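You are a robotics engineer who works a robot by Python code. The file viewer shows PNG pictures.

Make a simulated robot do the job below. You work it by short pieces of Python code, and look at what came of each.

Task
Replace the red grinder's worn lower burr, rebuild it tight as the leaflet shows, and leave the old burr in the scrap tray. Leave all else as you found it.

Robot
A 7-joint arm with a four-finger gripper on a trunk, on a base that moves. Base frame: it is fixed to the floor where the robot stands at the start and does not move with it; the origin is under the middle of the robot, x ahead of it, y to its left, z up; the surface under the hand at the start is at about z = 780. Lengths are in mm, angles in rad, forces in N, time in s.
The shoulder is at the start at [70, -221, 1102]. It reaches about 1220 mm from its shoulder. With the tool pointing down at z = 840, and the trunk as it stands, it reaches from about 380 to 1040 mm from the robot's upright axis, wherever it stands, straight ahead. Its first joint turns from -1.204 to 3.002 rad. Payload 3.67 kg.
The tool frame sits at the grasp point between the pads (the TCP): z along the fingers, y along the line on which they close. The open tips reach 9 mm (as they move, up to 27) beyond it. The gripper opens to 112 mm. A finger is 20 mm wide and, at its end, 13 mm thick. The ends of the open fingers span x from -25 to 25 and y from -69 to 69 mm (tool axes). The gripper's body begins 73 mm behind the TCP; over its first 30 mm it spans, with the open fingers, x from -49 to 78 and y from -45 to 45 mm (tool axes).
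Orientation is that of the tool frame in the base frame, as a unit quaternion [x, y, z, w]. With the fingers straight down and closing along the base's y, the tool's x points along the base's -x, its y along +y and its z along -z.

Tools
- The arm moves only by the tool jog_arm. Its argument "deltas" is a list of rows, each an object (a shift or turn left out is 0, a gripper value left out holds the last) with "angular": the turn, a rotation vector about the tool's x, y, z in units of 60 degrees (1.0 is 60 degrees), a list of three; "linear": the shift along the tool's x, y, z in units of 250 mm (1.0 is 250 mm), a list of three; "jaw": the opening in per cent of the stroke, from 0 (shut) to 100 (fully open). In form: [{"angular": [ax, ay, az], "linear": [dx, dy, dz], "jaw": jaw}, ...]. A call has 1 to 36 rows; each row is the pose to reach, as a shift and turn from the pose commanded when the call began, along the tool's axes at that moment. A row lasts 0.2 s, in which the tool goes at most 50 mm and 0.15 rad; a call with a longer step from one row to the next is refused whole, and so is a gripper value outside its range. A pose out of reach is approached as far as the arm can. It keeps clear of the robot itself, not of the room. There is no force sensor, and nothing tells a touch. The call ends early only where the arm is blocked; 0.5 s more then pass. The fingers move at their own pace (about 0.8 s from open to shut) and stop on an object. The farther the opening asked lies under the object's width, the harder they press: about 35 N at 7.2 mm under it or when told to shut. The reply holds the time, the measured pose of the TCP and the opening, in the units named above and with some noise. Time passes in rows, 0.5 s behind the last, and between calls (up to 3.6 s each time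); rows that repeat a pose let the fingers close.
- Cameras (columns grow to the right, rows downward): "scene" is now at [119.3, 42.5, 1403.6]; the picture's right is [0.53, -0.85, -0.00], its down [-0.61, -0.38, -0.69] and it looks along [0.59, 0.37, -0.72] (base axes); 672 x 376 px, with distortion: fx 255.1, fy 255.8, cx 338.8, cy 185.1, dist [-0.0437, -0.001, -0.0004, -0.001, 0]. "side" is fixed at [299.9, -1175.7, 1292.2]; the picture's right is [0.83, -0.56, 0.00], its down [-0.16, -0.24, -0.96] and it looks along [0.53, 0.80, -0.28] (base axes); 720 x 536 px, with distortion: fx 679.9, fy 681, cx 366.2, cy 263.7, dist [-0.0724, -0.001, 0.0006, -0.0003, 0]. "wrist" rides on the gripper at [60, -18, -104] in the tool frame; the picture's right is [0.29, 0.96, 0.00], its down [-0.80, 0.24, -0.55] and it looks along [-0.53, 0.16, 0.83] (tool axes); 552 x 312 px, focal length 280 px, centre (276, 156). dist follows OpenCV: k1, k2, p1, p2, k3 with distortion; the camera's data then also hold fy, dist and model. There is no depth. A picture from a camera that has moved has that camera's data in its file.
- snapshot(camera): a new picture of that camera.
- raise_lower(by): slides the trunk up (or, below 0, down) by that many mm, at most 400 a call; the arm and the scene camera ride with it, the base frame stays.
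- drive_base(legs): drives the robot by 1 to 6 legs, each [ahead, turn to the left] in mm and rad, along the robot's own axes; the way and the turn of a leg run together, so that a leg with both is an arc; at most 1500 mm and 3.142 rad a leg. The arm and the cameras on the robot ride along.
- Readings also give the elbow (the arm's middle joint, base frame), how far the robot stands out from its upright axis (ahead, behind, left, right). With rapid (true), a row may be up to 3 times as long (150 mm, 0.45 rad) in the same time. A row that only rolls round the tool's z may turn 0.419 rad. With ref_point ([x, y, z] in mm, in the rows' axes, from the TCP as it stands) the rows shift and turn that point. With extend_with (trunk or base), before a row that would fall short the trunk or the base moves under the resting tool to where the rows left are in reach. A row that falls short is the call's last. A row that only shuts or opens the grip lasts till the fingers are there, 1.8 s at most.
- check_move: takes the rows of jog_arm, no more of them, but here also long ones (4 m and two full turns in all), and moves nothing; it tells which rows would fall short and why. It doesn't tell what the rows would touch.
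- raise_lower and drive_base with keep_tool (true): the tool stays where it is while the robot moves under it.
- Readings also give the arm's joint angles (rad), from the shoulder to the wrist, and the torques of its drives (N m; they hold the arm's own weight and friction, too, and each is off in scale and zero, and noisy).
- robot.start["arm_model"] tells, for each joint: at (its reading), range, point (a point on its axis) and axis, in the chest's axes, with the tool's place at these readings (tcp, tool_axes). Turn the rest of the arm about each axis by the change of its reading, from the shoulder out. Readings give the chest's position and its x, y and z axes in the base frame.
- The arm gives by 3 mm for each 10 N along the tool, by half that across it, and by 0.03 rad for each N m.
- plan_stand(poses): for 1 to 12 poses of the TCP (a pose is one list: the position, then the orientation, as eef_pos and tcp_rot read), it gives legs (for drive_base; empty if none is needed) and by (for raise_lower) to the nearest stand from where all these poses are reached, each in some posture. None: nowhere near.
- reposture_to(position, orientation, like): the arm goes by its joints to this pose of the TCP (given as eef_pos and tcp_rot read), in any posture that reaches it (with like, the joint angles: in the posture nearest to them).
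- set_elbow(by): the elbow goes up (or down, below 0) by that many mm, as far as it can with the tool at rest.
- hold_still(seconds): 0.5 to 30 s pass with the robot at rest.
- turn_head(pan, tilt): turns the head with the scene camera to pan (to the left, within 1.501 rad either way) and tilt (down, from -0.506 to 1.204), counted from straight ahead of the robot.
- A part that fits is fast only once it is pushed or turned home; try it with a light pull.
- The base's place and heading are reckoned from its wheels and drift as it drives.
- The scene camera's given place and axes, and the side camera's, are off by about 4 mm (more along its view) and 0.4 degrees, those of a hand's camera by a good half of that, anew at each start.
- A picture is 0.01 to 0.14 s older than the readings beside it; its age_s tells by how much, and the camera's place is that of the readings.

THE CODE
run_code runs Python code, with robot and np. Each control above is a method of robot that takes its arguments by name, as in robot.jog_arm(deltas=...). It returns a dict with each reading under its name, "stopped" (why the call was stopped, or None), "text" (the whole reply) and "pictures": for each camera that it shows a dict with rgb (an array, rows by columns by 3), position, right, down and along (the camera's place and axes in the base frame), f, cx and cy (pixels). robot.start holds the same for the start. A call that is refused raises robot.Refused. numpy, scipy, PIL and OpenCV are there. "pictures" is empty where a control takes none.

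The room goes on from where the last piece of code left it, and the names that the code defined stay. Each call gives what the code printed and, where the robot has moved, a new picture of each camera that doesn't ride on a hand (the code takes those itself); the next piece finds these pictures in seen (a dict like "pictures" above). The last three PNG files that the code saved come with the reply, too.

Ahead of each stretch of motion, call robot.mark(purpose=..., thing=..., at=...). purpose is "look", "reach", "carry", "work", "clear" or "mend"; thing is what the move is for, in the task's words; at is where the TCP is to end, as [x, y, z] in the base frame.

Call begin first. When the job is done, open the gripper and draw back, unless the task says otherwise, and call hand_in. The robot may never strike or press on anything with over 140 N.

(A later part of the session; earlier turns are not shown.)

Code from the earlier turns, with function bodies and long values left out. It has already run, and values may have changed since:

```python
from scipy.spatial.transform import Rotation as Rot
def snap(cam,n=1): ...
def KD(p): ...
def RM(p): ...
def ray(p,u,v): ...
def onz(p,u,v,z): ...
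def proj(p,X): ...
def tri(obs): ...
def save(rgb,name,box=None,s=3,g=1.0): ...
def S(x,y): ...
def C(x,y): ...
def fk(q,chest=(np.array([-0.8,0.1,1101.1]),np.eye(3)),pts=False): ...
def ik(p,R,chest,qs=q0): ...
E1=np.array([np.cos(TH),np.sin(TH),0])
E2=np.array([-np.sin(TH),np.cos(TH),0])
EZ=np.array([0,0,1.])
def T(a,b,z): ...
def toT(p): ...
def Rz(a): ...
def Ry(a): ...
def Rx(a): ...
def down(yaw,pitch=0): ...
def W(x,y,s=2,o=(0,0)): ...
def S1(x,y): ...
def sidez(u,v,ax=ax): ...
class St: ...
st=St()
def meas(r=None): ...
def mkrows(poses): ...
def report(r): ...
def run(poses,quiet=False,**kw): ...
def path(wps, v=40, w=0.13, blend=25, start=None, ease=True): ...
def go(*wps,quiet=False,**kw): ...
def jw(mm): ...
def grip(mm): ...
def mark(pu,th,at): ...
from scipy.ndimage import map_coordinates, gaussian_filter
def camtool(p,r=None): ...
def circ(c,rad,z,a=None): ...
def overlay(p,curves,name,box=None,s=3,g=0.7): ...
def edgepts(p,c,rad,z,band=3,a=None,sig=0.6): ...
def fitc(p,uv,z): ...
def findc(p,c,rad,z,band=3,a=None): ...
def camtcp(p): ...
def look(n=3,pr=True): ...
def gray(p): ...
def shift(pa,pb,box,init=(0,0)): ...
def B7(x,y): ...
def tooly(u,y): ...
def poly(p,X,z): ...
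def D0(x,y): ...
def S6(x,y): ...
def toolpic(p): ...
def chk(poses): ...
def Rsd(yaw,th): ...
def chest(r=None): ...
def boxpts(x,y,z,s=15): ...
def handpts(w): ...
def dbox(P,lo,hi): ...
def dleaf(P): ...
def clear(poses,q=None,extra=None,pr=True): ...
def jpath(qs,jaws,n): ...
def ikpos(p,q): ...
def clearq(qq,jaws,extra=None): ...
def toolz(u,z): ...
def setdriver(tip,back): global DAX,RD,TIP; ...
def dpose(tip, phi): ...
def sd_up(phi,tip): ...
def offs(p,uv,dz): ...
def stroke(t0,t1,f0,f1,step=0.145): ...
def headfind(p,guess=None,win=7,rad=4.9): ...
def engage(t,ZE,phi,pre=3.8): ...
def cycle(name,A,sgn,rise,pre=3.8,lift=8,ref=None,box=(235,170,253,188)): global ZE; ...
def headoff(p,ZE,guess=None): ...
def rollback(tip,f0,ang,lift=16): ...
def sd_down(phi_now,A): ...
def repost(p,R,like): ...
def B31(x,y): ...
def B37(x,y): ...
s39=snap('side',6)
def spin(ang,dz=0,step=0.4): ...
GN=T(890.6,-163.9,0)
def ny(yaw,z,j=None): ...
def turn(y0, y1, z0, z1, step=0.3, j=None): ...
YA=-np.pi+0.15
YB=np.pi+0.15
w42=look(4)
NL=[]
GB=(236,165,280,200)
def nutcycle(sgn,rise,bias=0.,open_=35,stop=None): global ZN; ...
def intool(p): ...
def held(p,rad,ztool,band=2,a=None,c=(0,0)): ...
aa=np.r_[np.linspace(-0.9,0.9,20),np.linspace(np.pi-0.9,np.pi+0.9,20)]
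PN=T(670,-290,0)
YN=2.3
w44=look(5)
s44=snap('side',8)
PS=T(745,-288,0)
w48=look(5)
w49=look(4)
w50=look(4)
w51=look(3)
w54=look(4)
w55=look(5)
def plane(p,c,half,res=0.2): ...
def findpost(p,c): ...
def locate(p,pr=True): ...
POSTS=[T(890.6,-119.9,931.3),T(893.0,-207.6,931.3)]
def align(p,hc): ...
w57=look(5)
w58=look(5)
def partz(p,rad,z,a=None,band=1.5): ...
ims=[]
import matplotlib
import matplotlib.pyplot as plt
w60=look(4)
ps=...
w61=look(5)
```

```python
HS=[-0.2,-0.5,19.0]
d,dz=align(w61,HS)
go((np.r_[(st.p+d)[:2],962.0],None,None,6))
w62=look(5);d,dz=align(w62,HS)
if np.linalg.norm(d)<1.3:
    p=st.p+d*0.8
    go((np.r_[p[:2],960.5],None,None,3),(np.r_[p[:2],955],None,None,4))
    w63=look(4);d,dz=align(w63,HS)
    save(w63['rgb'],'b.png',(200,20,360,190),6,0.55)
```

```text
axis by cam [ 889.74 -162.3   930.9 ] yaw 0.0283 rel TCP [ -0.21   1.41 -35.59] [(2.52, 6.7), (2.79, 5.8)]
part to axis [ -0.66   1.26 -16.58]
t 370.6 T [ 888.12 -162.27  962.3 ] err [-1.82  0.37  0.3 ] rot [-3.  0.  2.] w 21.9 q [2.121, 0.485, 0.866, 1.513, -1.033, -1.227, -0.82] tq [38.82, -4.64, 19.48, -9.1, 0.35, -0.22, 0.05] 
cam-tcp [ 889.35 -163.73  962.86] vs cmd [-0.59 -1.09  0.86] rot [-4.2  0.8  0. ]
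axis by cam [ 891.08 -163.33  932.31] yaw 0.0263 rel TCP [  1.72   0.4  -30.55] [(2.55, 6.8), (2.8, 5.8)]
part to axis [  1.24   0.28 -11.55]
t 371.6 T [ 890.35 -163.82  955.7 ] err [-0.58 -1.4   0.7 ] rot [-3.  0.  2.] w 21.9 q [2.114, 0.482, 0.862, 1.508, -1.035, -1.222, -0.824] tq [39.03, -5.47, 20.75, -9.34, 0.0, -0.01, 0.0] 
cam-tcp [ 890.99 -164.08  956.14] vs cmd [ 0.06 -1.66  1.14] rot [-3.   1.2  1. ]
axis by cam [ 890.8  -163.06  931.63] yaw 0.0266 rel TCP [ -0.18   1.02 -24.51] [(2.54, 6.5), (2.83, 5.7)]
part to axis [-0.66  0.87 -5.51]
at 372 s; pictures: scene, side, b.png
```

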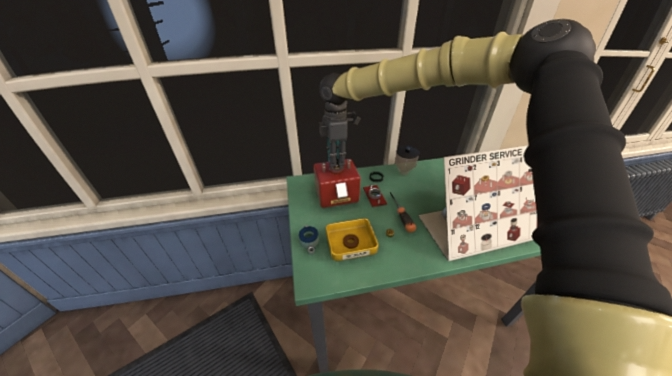

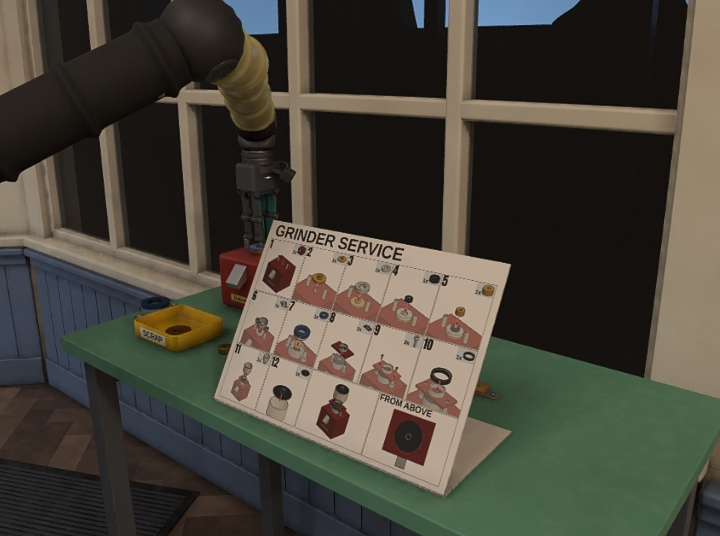

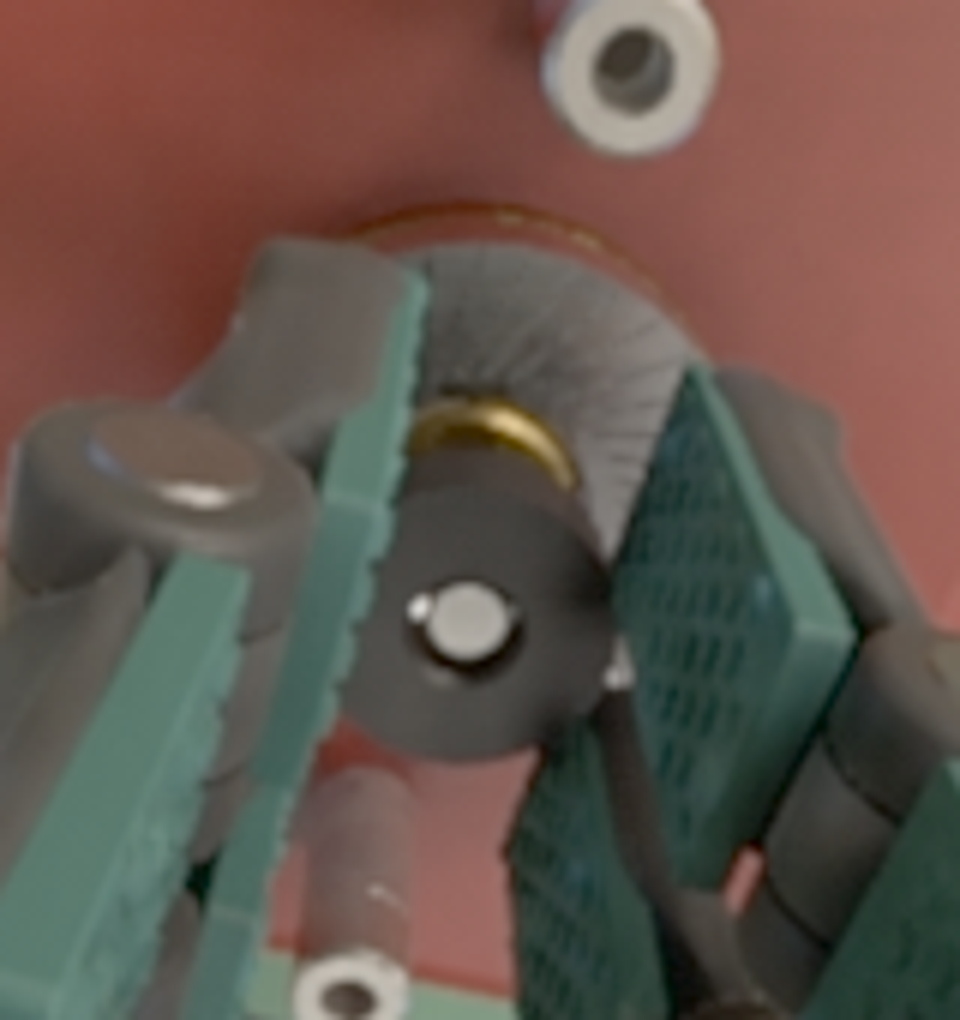

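```python
p=st.p+d*0.4
go((np.r_[p[:2],938.8],None,None,6))
w64=look(4);d,dz=align(w64,HS)
mark('clear','black spacer',GN+EZ*985)
run([(st.p+EZ*1,st.R,jw(36))],quiet=True)
go((GN+EZ*972,None,None,18),quiet=True)
w65=look(5);s65=snap('side',8);partz(w44,12.7,11);partz(w65,12.7,11)
save(np.concatenate([s44['rgb'][225:267,240:275],s65['rgb'][225:267,240:275]],1),'a.png',None,18,0.5)
mark('reach','brass nut',PN+EZ*809)
ps=path([(GN+EZ*988,None,None,25),(T(760,-255,968),down(2.0),jw(40)),(PN+EZ*890,down(YN),None),(PN+EZ*835,None,None,30)],w=0.14)
clear(ps[1:]);run(ps)
w66=look(4)
c,rad,e=findc(w66,PN,13,791.5,3);a,R=camtcp(w66);print(toT(c),rad,e,toT(c-a))
overlay(w66,[circ(c,rad,791.5)],'b.png',(170,0,400,200),4,0.55)
```

```text
t 372.8 T [ 890.8  -164.38  941.1 ] err [ 0.14 -2.32  2.3 ] rot [-1.  2.  0.] w 21.9 q [2.101, 0.48, 0.852, 1.513, -1.042, -1.197, -0.82] tq [36.73, -6.2, 17.04, -7.35, 0.38, -0.23, -0.06] 
cam-tcp [ 890.24 -164.33  941.41] vs cmd [-0.42 -2.27  2.61] rot [-1.  -1.5 -0.3]
axis by cam [ 890.24 -162.52  931.69] yaw 0.0271 rel TCP [ 0.    1.81 -9.72] [(2.59, 6.4), (2.86, 5.7)]
part to axis [-0.53  1.63  9.28]
cam-tcp [ 890.09 -167.51  972.69] vs cmd [-0.51 -3.61  0.69] rot [-2.   0.4  0.1]
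  centre rel axis [  0.64  -0.19 -11.  ] rad 12.95 0.06
  centre rel axis [  0.61  -0.55 -11.  ] rad 12.68 0.09
{'leaf': 45, 'table': 28, 'body': 40, 'top': 18, 'hopper': 198, 'tray': 11, 'ikerr': 0} q end [ 2.17  0.92  0.72  2.11 -1.43 -1.1  -1.3 ]
t 377.5 T [ 669.24 -291.21  836.8 ] err [-0.76 -1.21  1.8 ] rot [-4. -2.  2.] w 39.8 q [2.176, 0.92, 0.719, 2.114, -1.431, -1.101, -1.3] tq [27.79, -14.99, 20.54, -3.48, 0.12, -0.01, -0.01] 
cam-tcp [ 670.4  -291.68  837.41] vs cmd [ 0.4  -1.68  2.41] rot [-1.8 -4.3 -0.4]
[ 670.41 -292.66  791.5 ] 12.498648973453065 0.16074780254246512 [  0.02  -0.98 -45.91]
at 377 s; pictures: scene, side, a.png, b.png
```

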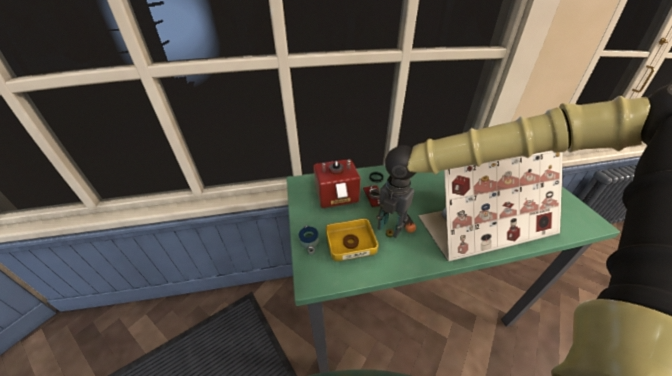

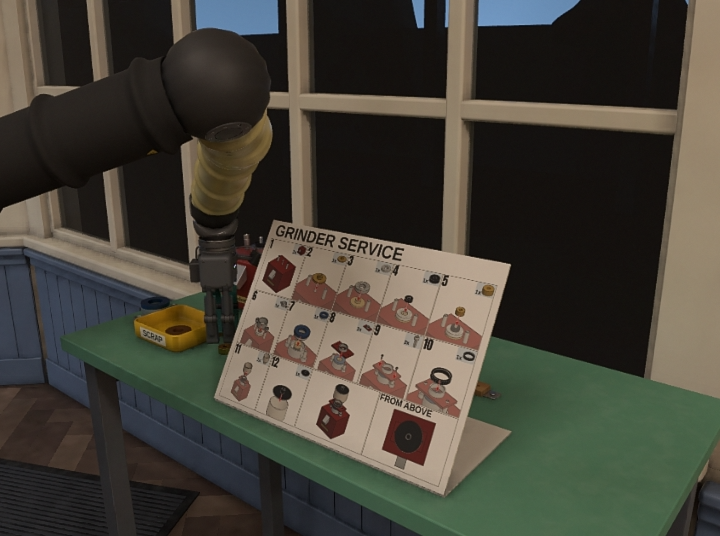

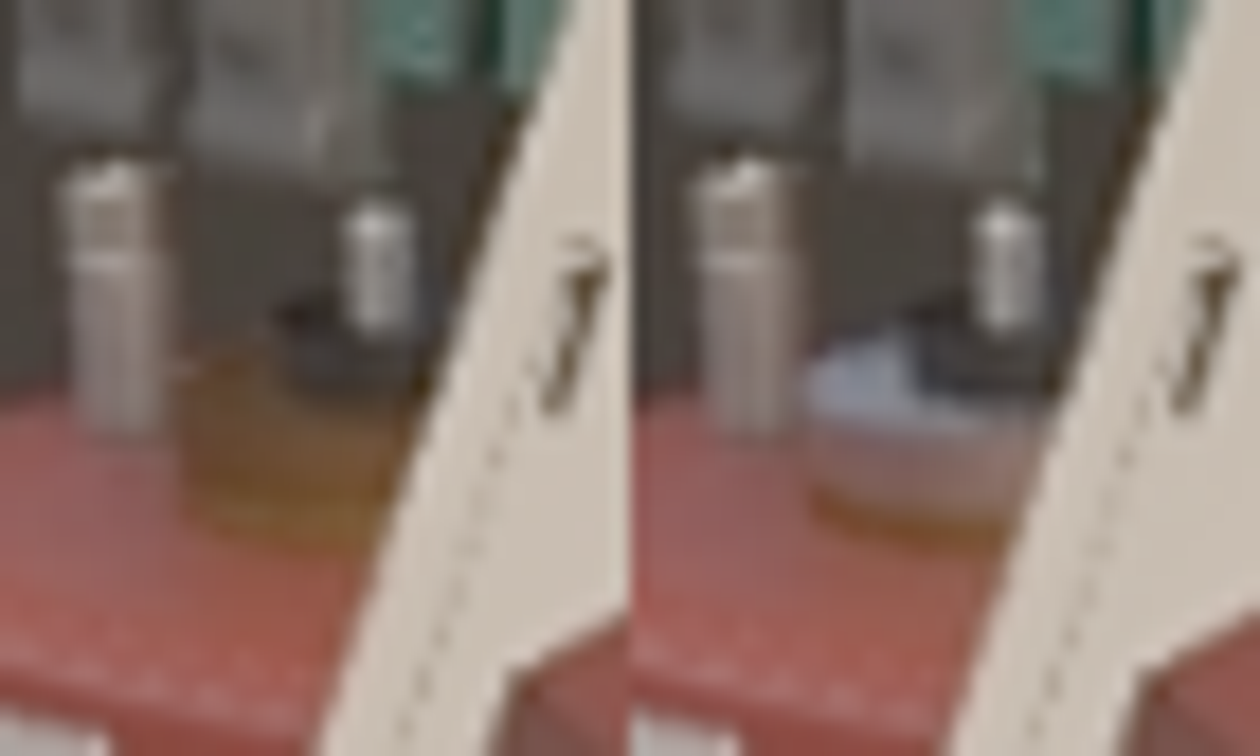

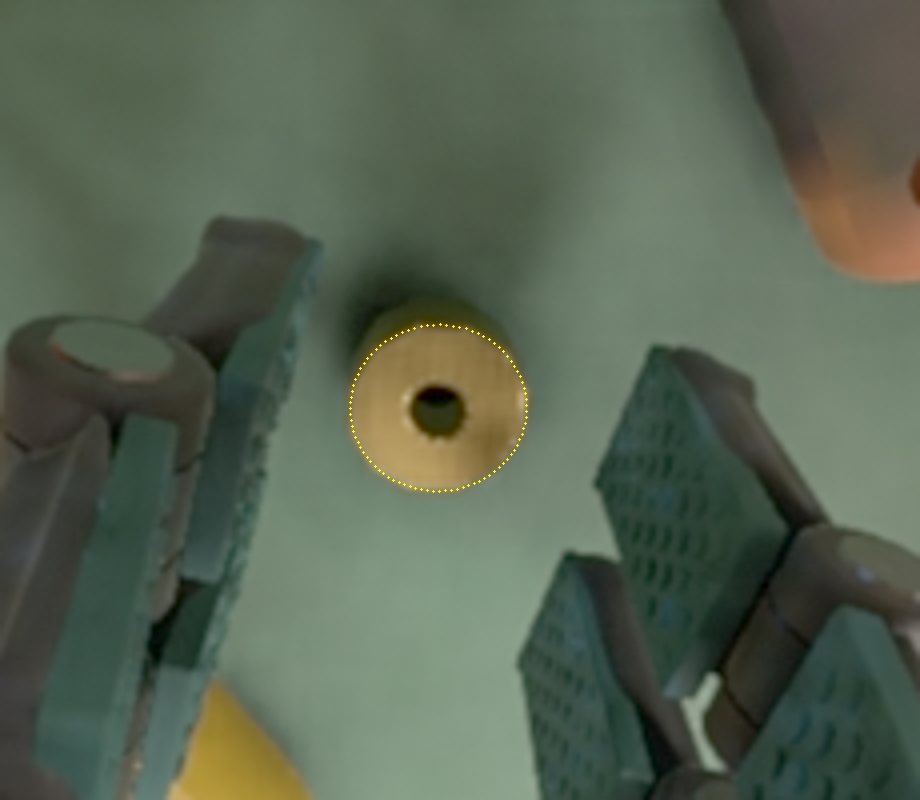

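```python
go((T(670.2,-291.3,808.6),None,jw(36),12))
grip(15)
w67=look(4);print([held(w67,12.6,z,1.5,aa) for z in (16,18)])
mark('carry','brass nut',GN+EZ*955)
ps=path([(PN+EZ*840,None,None,25),(PN+EZ*900,None,None),(T(760,-255,970),down(2.7),None),(GN+EZ*990,down(YB),None),(GN+EZ*968,None,None,12)],w=0.14)
clear(ps[2:]);run(ps)
w68=look(5);locate(w68);print([held(w68,12.6,z,1.5,aa) for z in (16,18)],held(w68,3.8,17,1.2))
overlay(w68,[p_ for p_ in POSTS],'b.png',None,2.2,0.65)
```

```text
t 378.9 T [ 669.62 -291.33  808.  ] err [-0.58 -0.03 -0.6 ] rot [-2. -3.  2.] w 36.1 q [2.135, 0.911, 0.707, 2.107, -1.47, -1.066, -1.285] tq [27.81, -14.21, 19.94, -2.83, 0.09, -0.08, -0.04] 
t 380.1 T [ 669.27 -291.12  807.9 ] err [-0.93  0.18 -0.7 ] rot [ 1. -3.  0.] w 23.9 q [2.135, 0.913, 0.707, 2.108, -1.468, -1.065, -1.285] tq [28.18, -14.88, 20.42, -3.33, 0.13, -0.17, 0.07] 
cam-tcp [ 671.23 -291.62  809.04] vs cmd [ 1.03 -0.32  0.44] rot [-0.5 -2.6  0.7]
[(array([ 1.68, -0.34, 16.  ]), np.float64(12.35), np.float64(0.23)), (array([ 0.74, -0.1 , 18.  ]), np.float64(12.61), np.float64(0.25))]
{'leaf': 61, 'table': 71, 'body': 41, 'top': 7, 'hopper': 207, 'tray': 41, 'ikerr': 0} q end [ 2.03  0.55  1.04  1.5  -1.16 -1.34 -2.49]
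t 383.4 T [ 891.57 -162.95  969.3 ] err [0.97 0.95 1.3 ] rot [0. 0. 1.] w 23.9 q [2.037, 0.539, 1.023, 1.504, -1.143, -1.326, -2.498] tq [40.38, -5.33, 22.7, -8.88, 0.39, -0.1, 0.03] 
cam-tcp [ 892.47 -163.87  969.7 ] vs cmd [1.87 0.03 1.7 ] rot [ 1.5  0.7 -1.6]
axis by cam [ 887.83 -164.11  927.33] yaw 0.0069 rel TCP [ -4.63  -0.24 -42.37] [(2.65, 9.2), (2.62, 1.3)]
[(array([ 1.67, -0.42, 16.  ]), np.float64(12.09), np.float64(0.11)), (array([ 0.69, -0.09, 18.  ]), np.float64(12.3), np.float64(0.09))] (array([ 1.37, -0.33, 17.  ]), np.float64(4.05), np.float64(0.12))
at 383 s; pictures: scene, side, b.png
```

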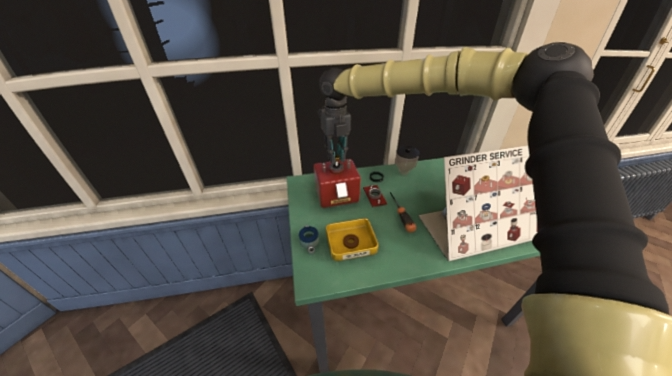

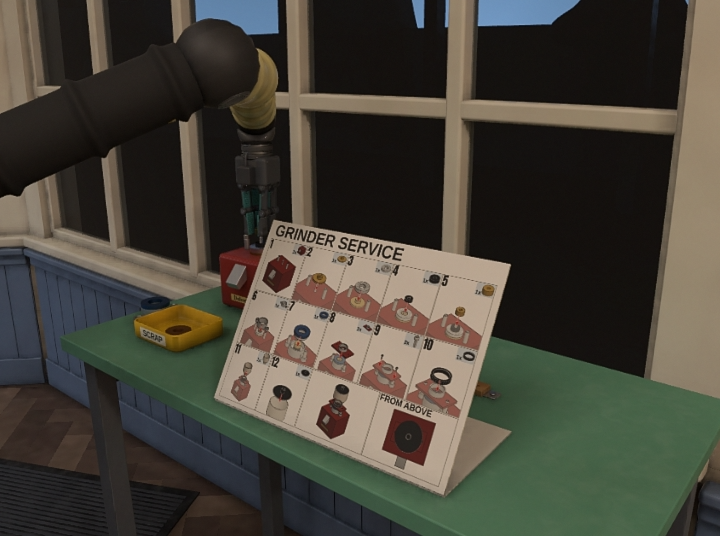

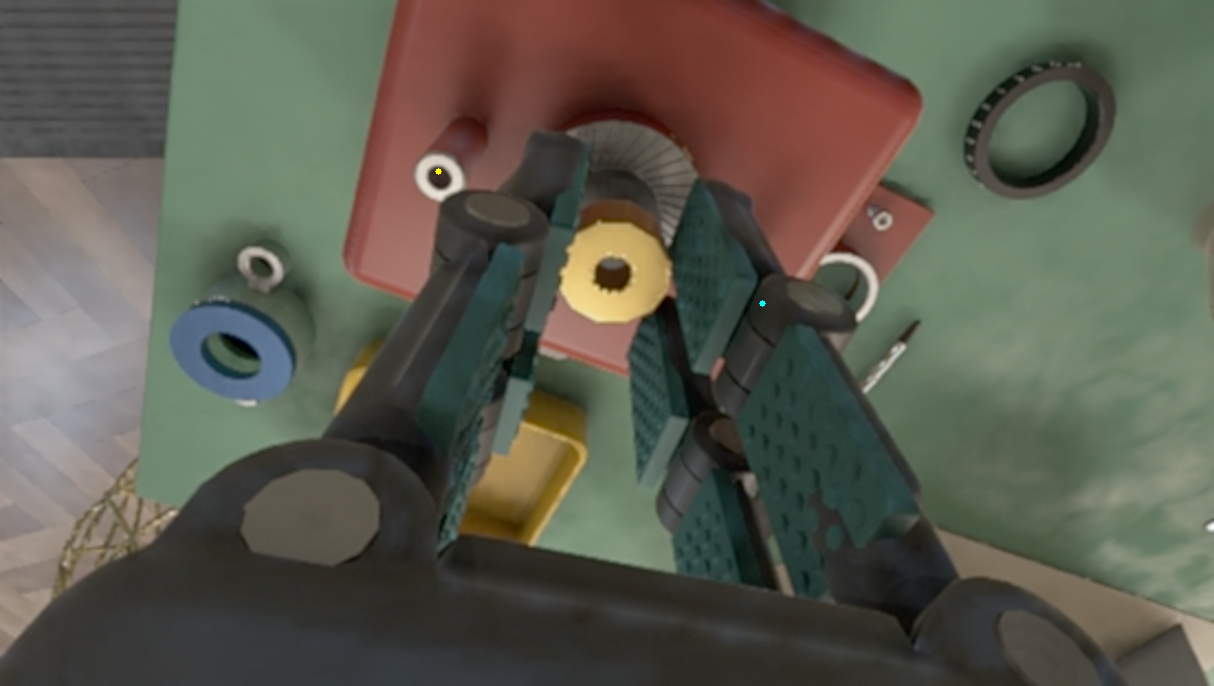

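```python
def locate1(p,ztcp=None,pr=True):
    a,R=camtcp(p);z=931.3+(a[2]-(ztcp if ztcp is not None else a[2]))
    g=POSTS[0].copy();g[2]=z;c,rad,sc=findpost(p,g)
    m=c+(POSTS[1]-POSTS[0])/2
    if pr: print('rel TCP',toT(m-a),rad,sc)
    return m-a,R
for w_ in [w42]+[x[0] for x in NL]+[x[2] for x in NL[:3]]:
    rel,R=locate1(w_,pr=False);h=held(w_,12.2,16.5,1.5,aa);print(toT(rel),h[0],toT(rel-R@h[0]))
zt=(camtcp(w68)[0][2]+meas()[0][2])/2
rel,R=locate1(w68,zt);HN=np.array([1.2,-0.3,17.0]);print(toT(rel-R@HN))
```

```text
[ -1.14   0.09 -18.25] [-0.79 -0.09 16.5 ] [-0.41  0.09 -1.75]
[ -1.62   0.1  -18.8 ] [-1.08 -0.09 16.5 ] [-0.62  0.11 -2.29]
[ -1.58   0.04 -19.1 ] [-1.34  0.04 16.5 ] [-0.22  0.28 -2.6 ]
[ -1.79   0.28 -22.51] [-0.45 -0.16 16.5 ] [-1.28  0.1  -6.01]
[ -0.01   0.23 -22.91] [ 0.9  -0.22 16.5 ] [-0.83 -0.14 -6.41]
[ -1.69   0.14 -20.07] [-1.02 -0.12 16.5 ] [-0.72  0.09 -3.57]
[ -1.28   0.04 -19.93] [-1.2   0.02 16.5 ] [-0.08  0.18 -3.43]
[ -1.36   0.11 -23.37] [-0.34 -0.25 16.5 ] [-1.02 -0.12 -6.87]
rel TCP [ -1.97  -0.7  -38.2 ] 2.65 9.2
[ -3.1  -1.2 -21.2]
at 383 s; pictures: none, as the robot has not moved
```

```python
def nutoff(p):
    zt=(camtcp(p)[0][2]+meas()[0][2])/2
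    rel,R=locate1(p,zt);d=rel-R@HN-T(-0.6,0.1,0);d[2]=0;print('off',toT(d),'z',round(zt,1));return d
d=nutoff(w68)
go((np.r_[(st.p+d*0.9)[:2],962.8],None,None,6))
w69=look(5);d=nutoff(w69)
if np.linalg.norm(d)<1.5:
    p=st.p+d*0.8
    go((np.r_[p[:2],961.5],None,None,3),(np.r_[p[:2],951.8],None,None,4))
    w70=look(4);d=nutoff(w70);s70=snap('side',8)
    save(w70['rgb'],'b.png',(200,20,360,190),5,0.65)
    save(np.concatenate([x['rgb'][205:265,232:282] for x in (NL[-1][1],s70)],1),'a.png',None,10,0.6)
```

```text
rel TCP [ -1.97  -0.7  -38.2 ] 2.65 9.2
off [-2.5 -1.3  0. ] z 969.5
t 384.1 T [ 888.85 -164.91  965.2 ] err [0.49 0.16 2.4 ] rot [0. 0. 1.] w 23.9 q [2.035, 0.545, 1.018, 1.513, -1.148, -1.319, -2.494] tq [39.97, -5.15, 22.58, -7.38, 0.18, -0.13, 0.05] 
cam-tcp [ 890.93 -166.77  964.8 ] vs cmd [ 2.58 -1.7   2.  ] rot [ 1.1  0.6 -1.5]
rel TCP [  0.12   1.91 -33.7 ] 2.7 9.1
off [-0.41  1.32  0.  ] z 965.0
t 385.2 T [ 888.89 -163.78  956.  ] err [0.88 0.24 4.2 ] rot [-2. -6. -1.] w 23.9 q [2.019, 0.548, 1.026, 1.52, -1.168, -1.311, -2.484] tq [36.39, -6.44, 20.55, -5.2, 1.63, -0.51, 0.01] 
cam-tcp [ 889.95 -164.44  955.61] vs cmd [ 1.93 -0.43  3.81] rot [ 1.1 -4.6 -0.7]
rel TCP [  0.15   0.33 -24.51] 2.69 9.2
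off [-0.47 -0.27  0.  ] z 955.8
at 385 s; pictures: scene, side, b.png, a.png
```

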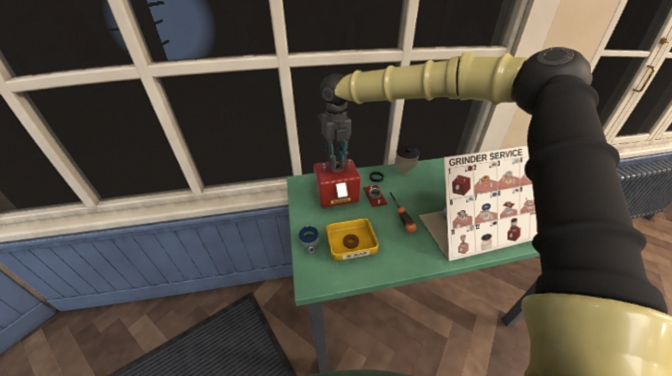

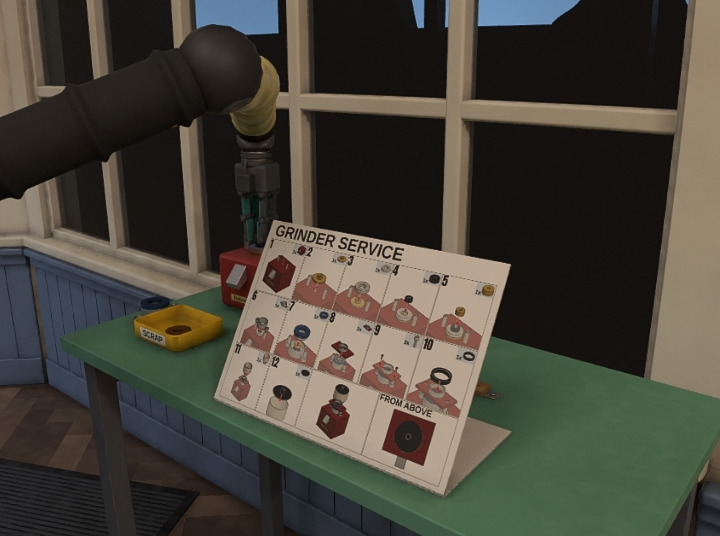

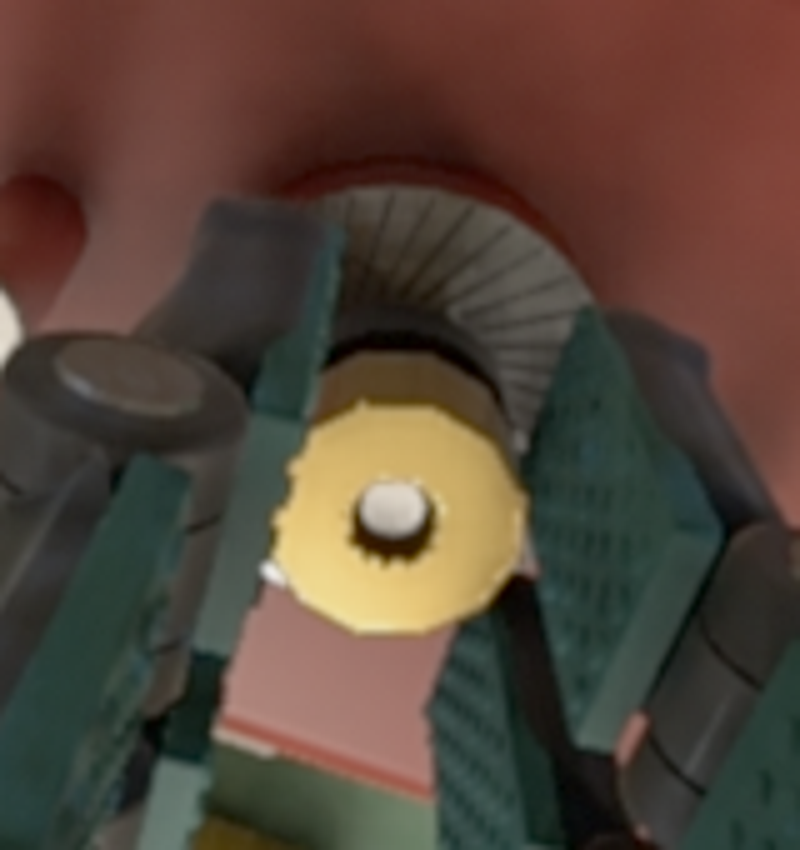

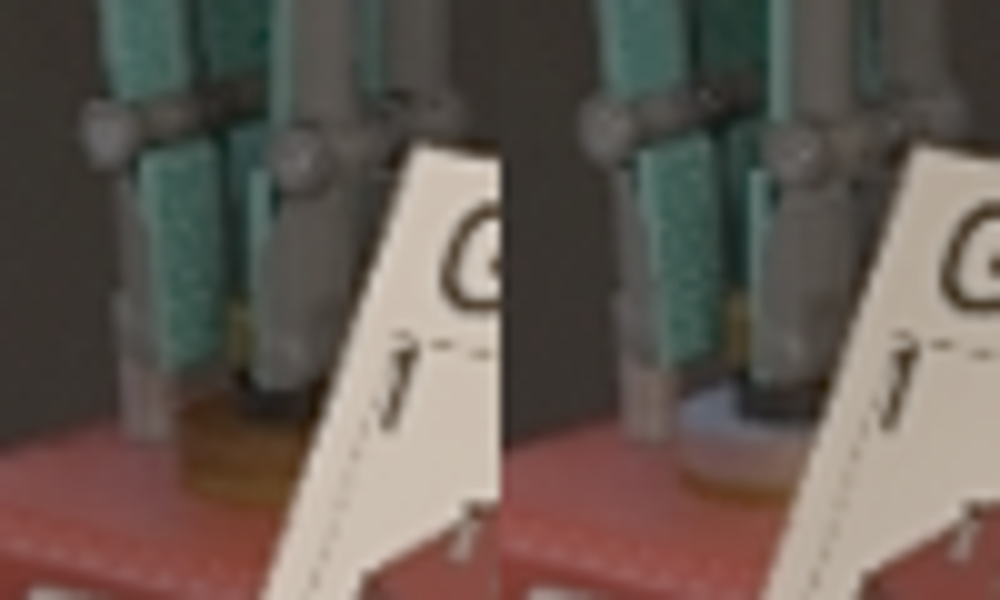

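```python
mark('work','brass nut',GN+EZ*954)
run([ny(YB-0.14,952.0)]+turn(YB-0.14,YA,0,952.0,0.41))
w71=look(4);s71=snap('side',8)
print('hand drop',shift(s70,s71,GB,(0,0.5))*2.1,'body',shift(s39,s71,(217,252,250,300))*2.1)
save(np.concatenate([x['rgb'][80:170,240:320] for x in (w70,w71)],1),'a.png',None,7,0.65)
```

```text
t 388.8 T [ 889.48 -162.91  953.1 ] err [-1.12  0.99  1.1 ] rot [2. 4. 1.] w 23.4 q [2.389, -0.166, -0.051, 1.511, 0.206, -0.887, 2.932] tq [36.06, 6.48, -5.76, -14.85, -0.29, 0.04, -0.2] 
cam-tcp [ 891.24 -163.14  953.53] vs cmd [0.64 0.76 1.53] rot [ 4.   2.5 -0. ]
hand drop [1.92 1.17] body [ 0.02 -0.02]
at 389 s; pictures: scene, side, a.png
```

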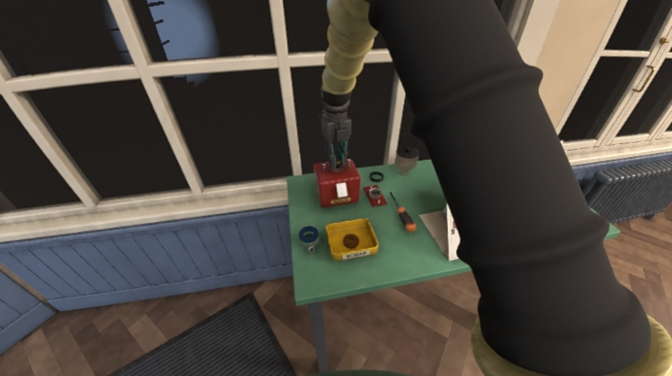

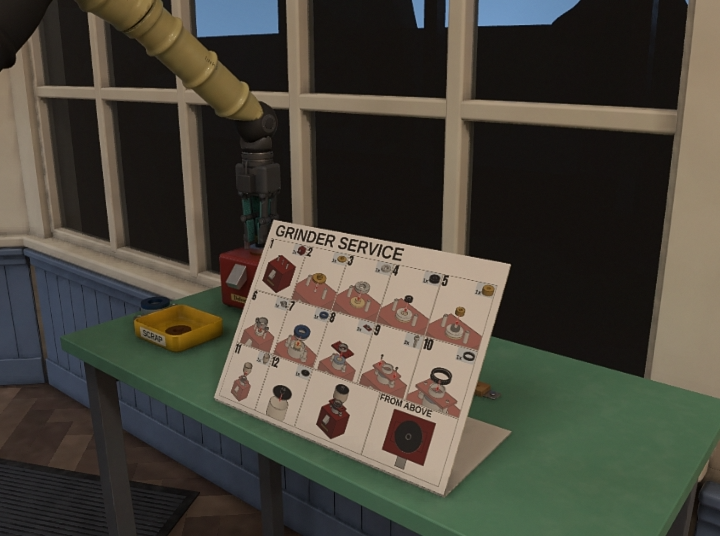

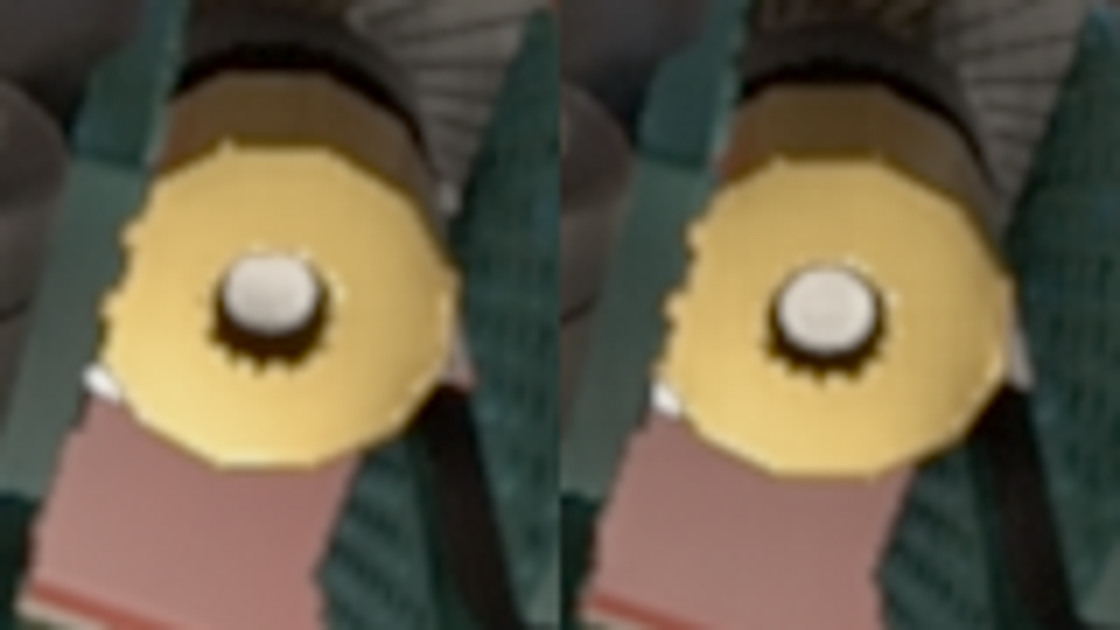

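```python
def shaftgauge(p):
    im=p['rgb'][105:150,255:300];b=im[...,2];w=np.clip(b-0.75*b.max(),0,None);w=np.minimum(w,0.1*b.max())
    yy,xx=np.mgrid[105:150,255:300];w*=np.hypot(xx-277.5,yy-128)<11
    u,v=(w*xx).sum()/w.sum(),(w*yy).sum()/w.sum()
    h=held(p,12.2,16.5,1.8,aa)[0];c=proj(intool(p),down(0)@h);return round(v-c[1],2)
print('out',[shaftgauge(x) for x in (w42,NL[0][2],NL[1][2],NL[2][2])],'in',shaftgauge(w70),shaftgauge(w71))
ZN=953.0
for i in range(2):
    o=nutcycle(+1,-1.25,-0.5)
    print('hand drop',shift(o[1],o[3],GB,(0,0.5))*2.1,'body',shift(s39,o[3],(217,252,250,300))*2.1,'gauge',shaftgauge(o[0]),shaftgauge(o[2]))
save(np.concatenate([x['rgb'][80:170,240:320] for x in (w42,NL[-2][2],NL[-1][2])],1),'a.png',None,6,0.65)
```

```text
out [np.float64(0.19), np.float64(-1.06), np.float64(-2.19), np.float64(-3.62)] in -4.79 -2.82
t 397.7 T [ 889.36 -163.29  951.2 ] err [-1.24  0.61 -0.42] rot [ 4. -2.  1.] w 23.7 q [2.391, -0.152, -0.035, 1.517, 0.182, -0.876, 2.944] tq [39.4, 9.77, -7.54, -16.19, -0.8, -0.06, -0.06] 
hand drop [0.62 1.43] body [ 0.03 -0.01] gauge -2.53 -0.63
t 406.6 T [ 890.09 -163.32  949.  ] err [-0.51  0.58 -1.38] rot [ 6. -0. -9.] w 23.7 q [2.386, -0.171, -0.056, 1.515, 0.218, -0.88, 2.929] tq [41.18, 7.71, -6.57, -16.74, -0.44, 0.27, -0.01] 
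hand drop [0.62 1.22] body [ 0.03 -0.05] gauge -1.07 0.84
at 407 s; pictures: scene, side, a.png
```

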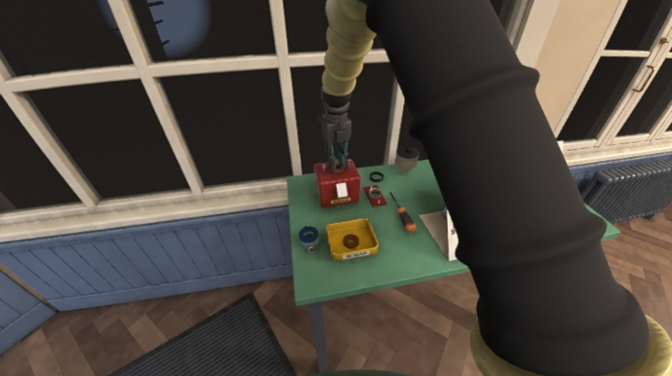

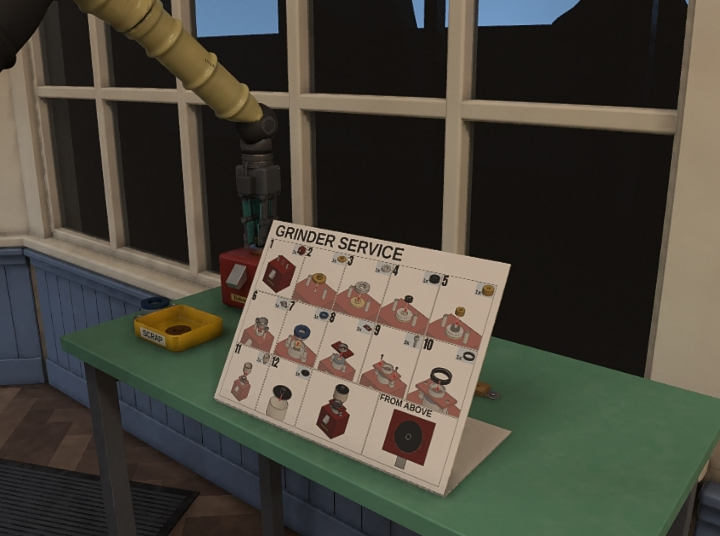

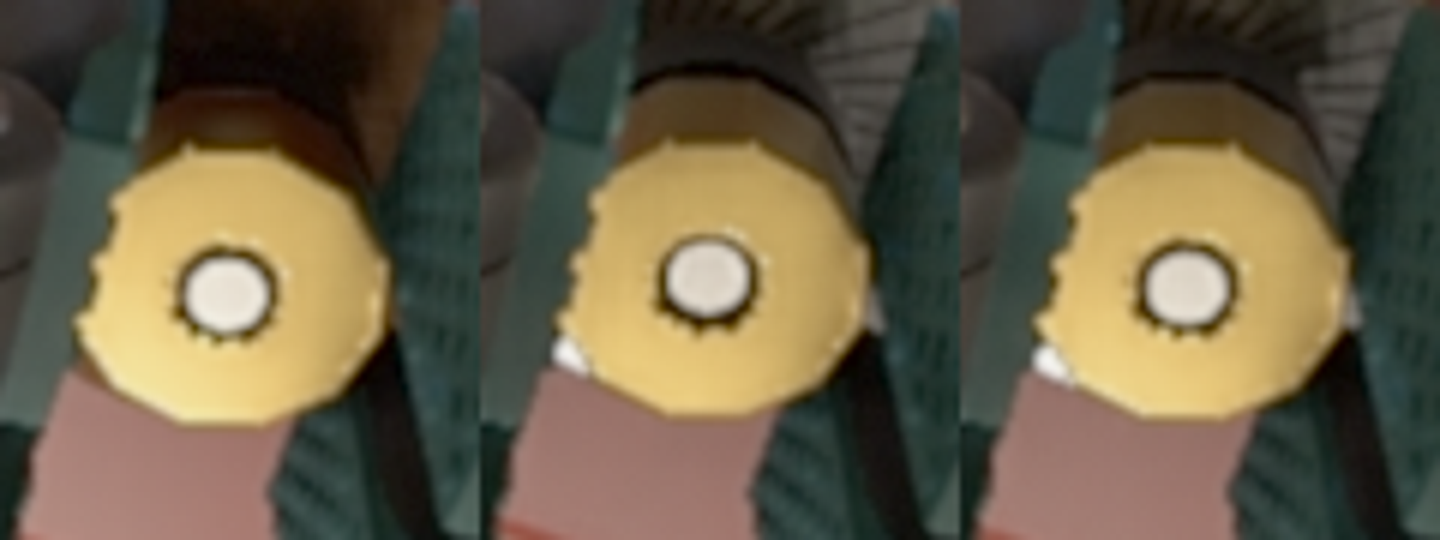

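```python
ZN=949.6
wa,sa=nutcycle(+1,0,stop=True)
print(shaftgauge(wa))
yy_=YB;TQ=[]
def nutstep(da):
    global yy_
    n=int(np.ceil(da/0.25));run(turn(yy_,yy_-da,0,ZN,da/n+1e-6),quiet=True);yy_-=da
    m,R=meas();lag=Rot.from_matrix(R@st.R.T).as_rotvec()[2];tq=st.r['joint torques'][6]
    print('turned %.2f tq %.2f lag %.0f w %.1f'%(YB-yy_,tq,lag*1000,st.r['gripper_width']));return tq,lag
for i in range(13):
    tq,lag=nutstep(0.45)
    if tq>0.17 or lag>0.012: break
w72=look(4);s72=snap('side',6);print('body',shift(s39,s72,(217,252,250,300))*2.1)
save(np.concatenate([x['rgb'][80:170,240:320] for x in (wa,w72)],1),'a.png',None,7,0.65)
```

```text
0.19
turned 0.45 tq 0.01 lag 1 w 23.7
turned 0.90 tq 0.00 lag 1 w 23.7
turned 1.35 tq -0.25 lag 4 w 23.7
turned 1.80 tq -0.08 lag 6 w 23.7
turned 2.25 tq -0.10 lag 5 w 23.7
turned 2.70 tq -0.15 lag 2 w 23.7
turned 3.15 tq 0.00 lag 3 w 23.7
turned 3.60 tq -0.16 lag -5 w 23.7
turned 4.05 tq -0.04 lag -2 w 23.7
turned 4.50 tq -0.02 lag -7 w 23.7
turned 4.95 tq 0.01 lag -3 w 23.7
turned 5.40 tq 0.01 lag 0 w 23.7
turned 5.85 tq 0.15 lag 6 w 23.7
cam-tcp [ 892.74 -165.29  949.86] vs cmd [ 2.14 -1.39  0.26] rot [ 0.4 -0.5  3.5]
body [ 0.   -0.01]
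at 422 s; pictures: scene, side, a.png
```

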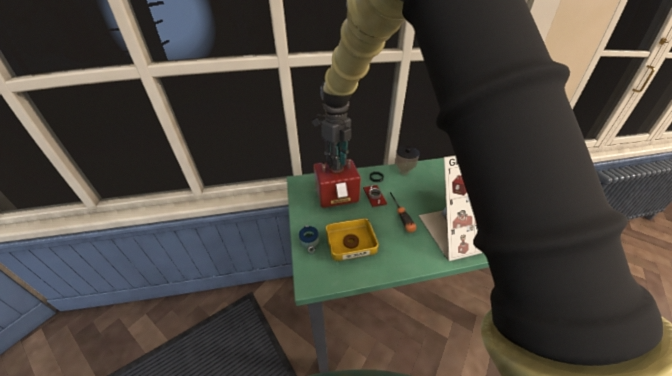

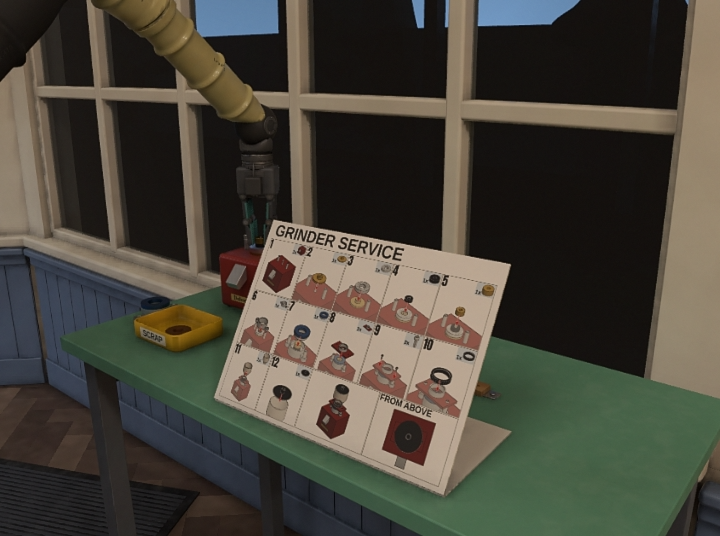

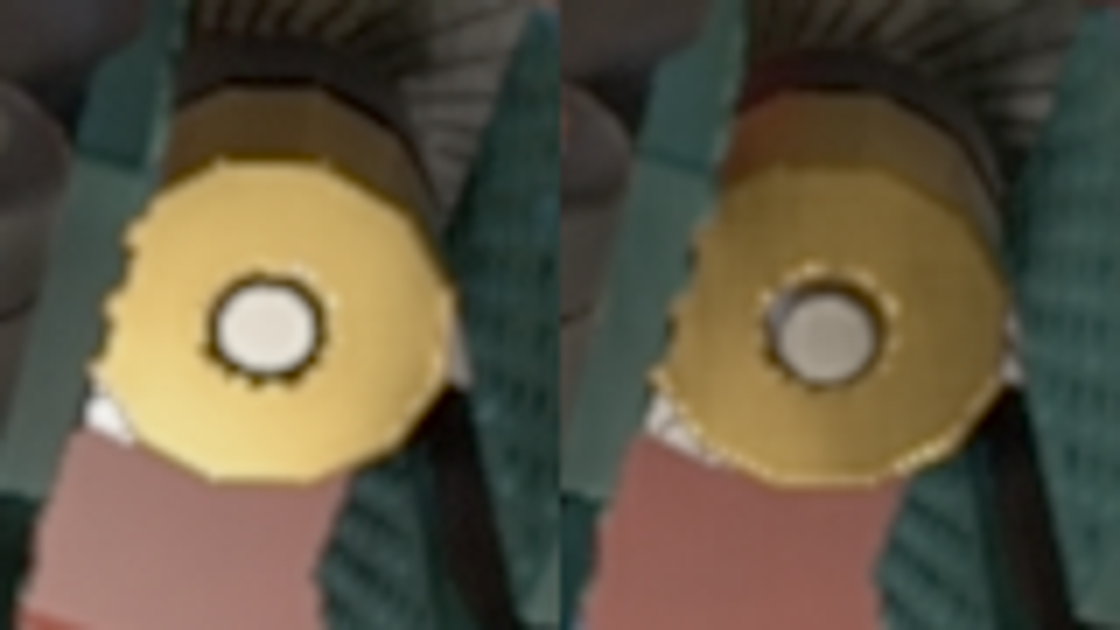

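```python
for i in range(4):
    tq,lag=nutstep(0.11)
    s_=snap('side',4);b=shift(s39,s_,(217,252,250,300))*2.1;print('   body',b)
    if tq>0.75 or np.linalg.norm(b)>0.5: break
w73=look(4)
save(np.concatenate([x['rgb'][80:170,240:320] for x in (w72,w73)],1),'a.png',None,7,0.65)
```

```text
turned 5.96 tq 0.25 lag 4 w 23.7
   body [-0.01 -0.02]
turned 6.07 tq 0.29 lag 11 w 23.7
   body [-0.01 -0.03]
turned 6.18 tq 0.49 lag 10 w 23.7
   body [ 0.01 -0.01]
turned 6.29 tq 0.44 lag 14 w 23.7
   body [ 0.02 -0.06]
cam-tcp [ 892.77 -164.01  949.28] vs cmd [ 2.17 -0.11 -0.32] rot [ 0.4 -3.7 11.2]
at 424 s; pictures: scene, side, a.png
```

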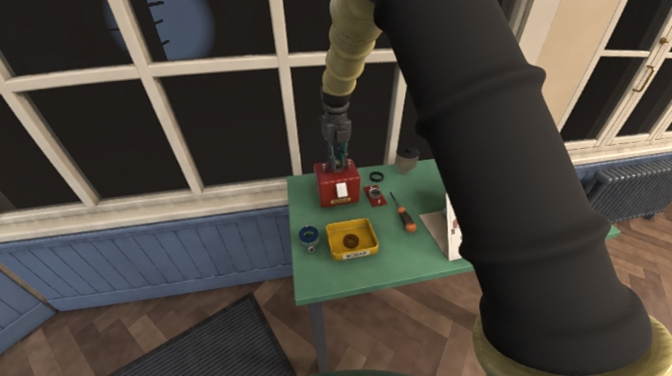

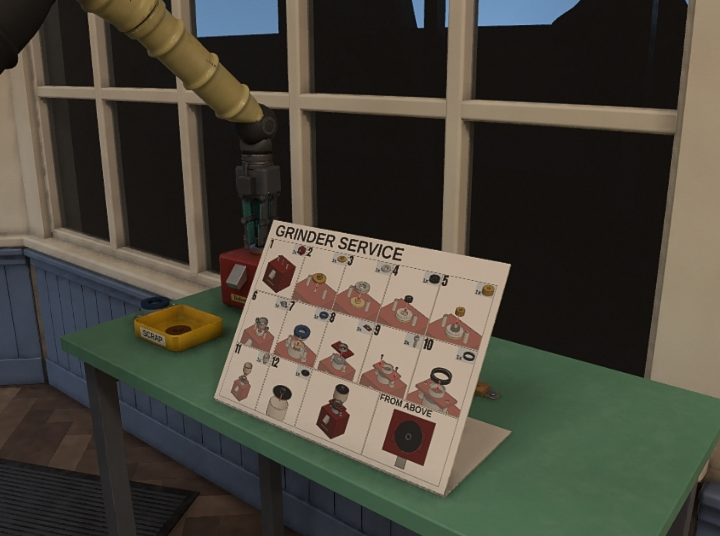

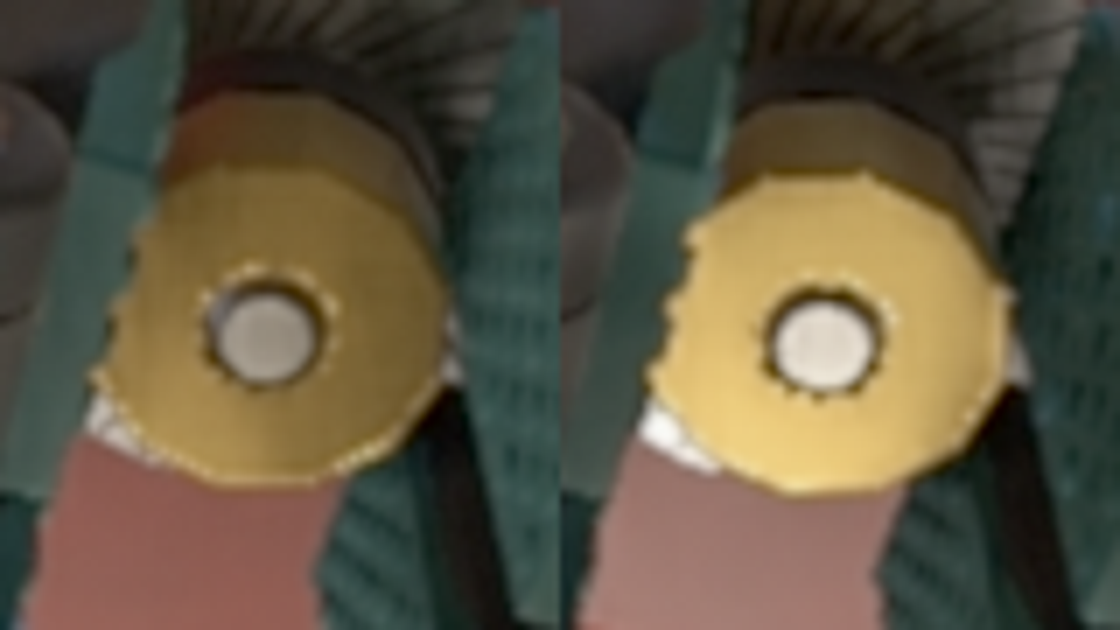

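```python
print(st.r['text'].split('\n')[7])
chk(turn(yy_,yy_-0.24,0,ZN,0.121))
for i in range(2):
    tq,lag=nutstep(0.11)
    s_=snap('side',4);b=shift(s39,s_,(217,252,250,300))*2.1;print('   body',b,st.r['joint angles'])
    if i==0: w74=look(4)
    if tq>0.8 or np.linalg.norm(b)>0.5: break
w75=look(4)
save(np.concatenate([x['rgb'][80:170,240:320] for x in (w73,w74,w75)],1),'a.png',None,6,0.65)
```

```text
joints allow a turn about the tool's z of: [0.175, -6.283]
every row is in reach
turned 6.40 tq 0.22 lag 8 w 23.1
   body [ 0.04 -0.05] [2.381, -0.204, -0.093, 1.511, 0.274, -0.89, 2.993]
cam-tcp [ 892.71 -164.11  949.06] vs cmd [ 2.11 -0.21 -0.54] rot [2.8 0.3 6.2]
turned 6.51 tq 0.26 lag 8 w 22.8
   body [ 0.02 -0.04] [2.37, -0.272, -0.175, 1.51, 0.407, -0.922, 3.009]
cam-tcp [ 892.01 -165.65  948.94] vs cmd [ 1.41 -1.75 -0.66] rot [2.8 6.2 6.1]
at 425 s; pictures: scene, side, a.png
```

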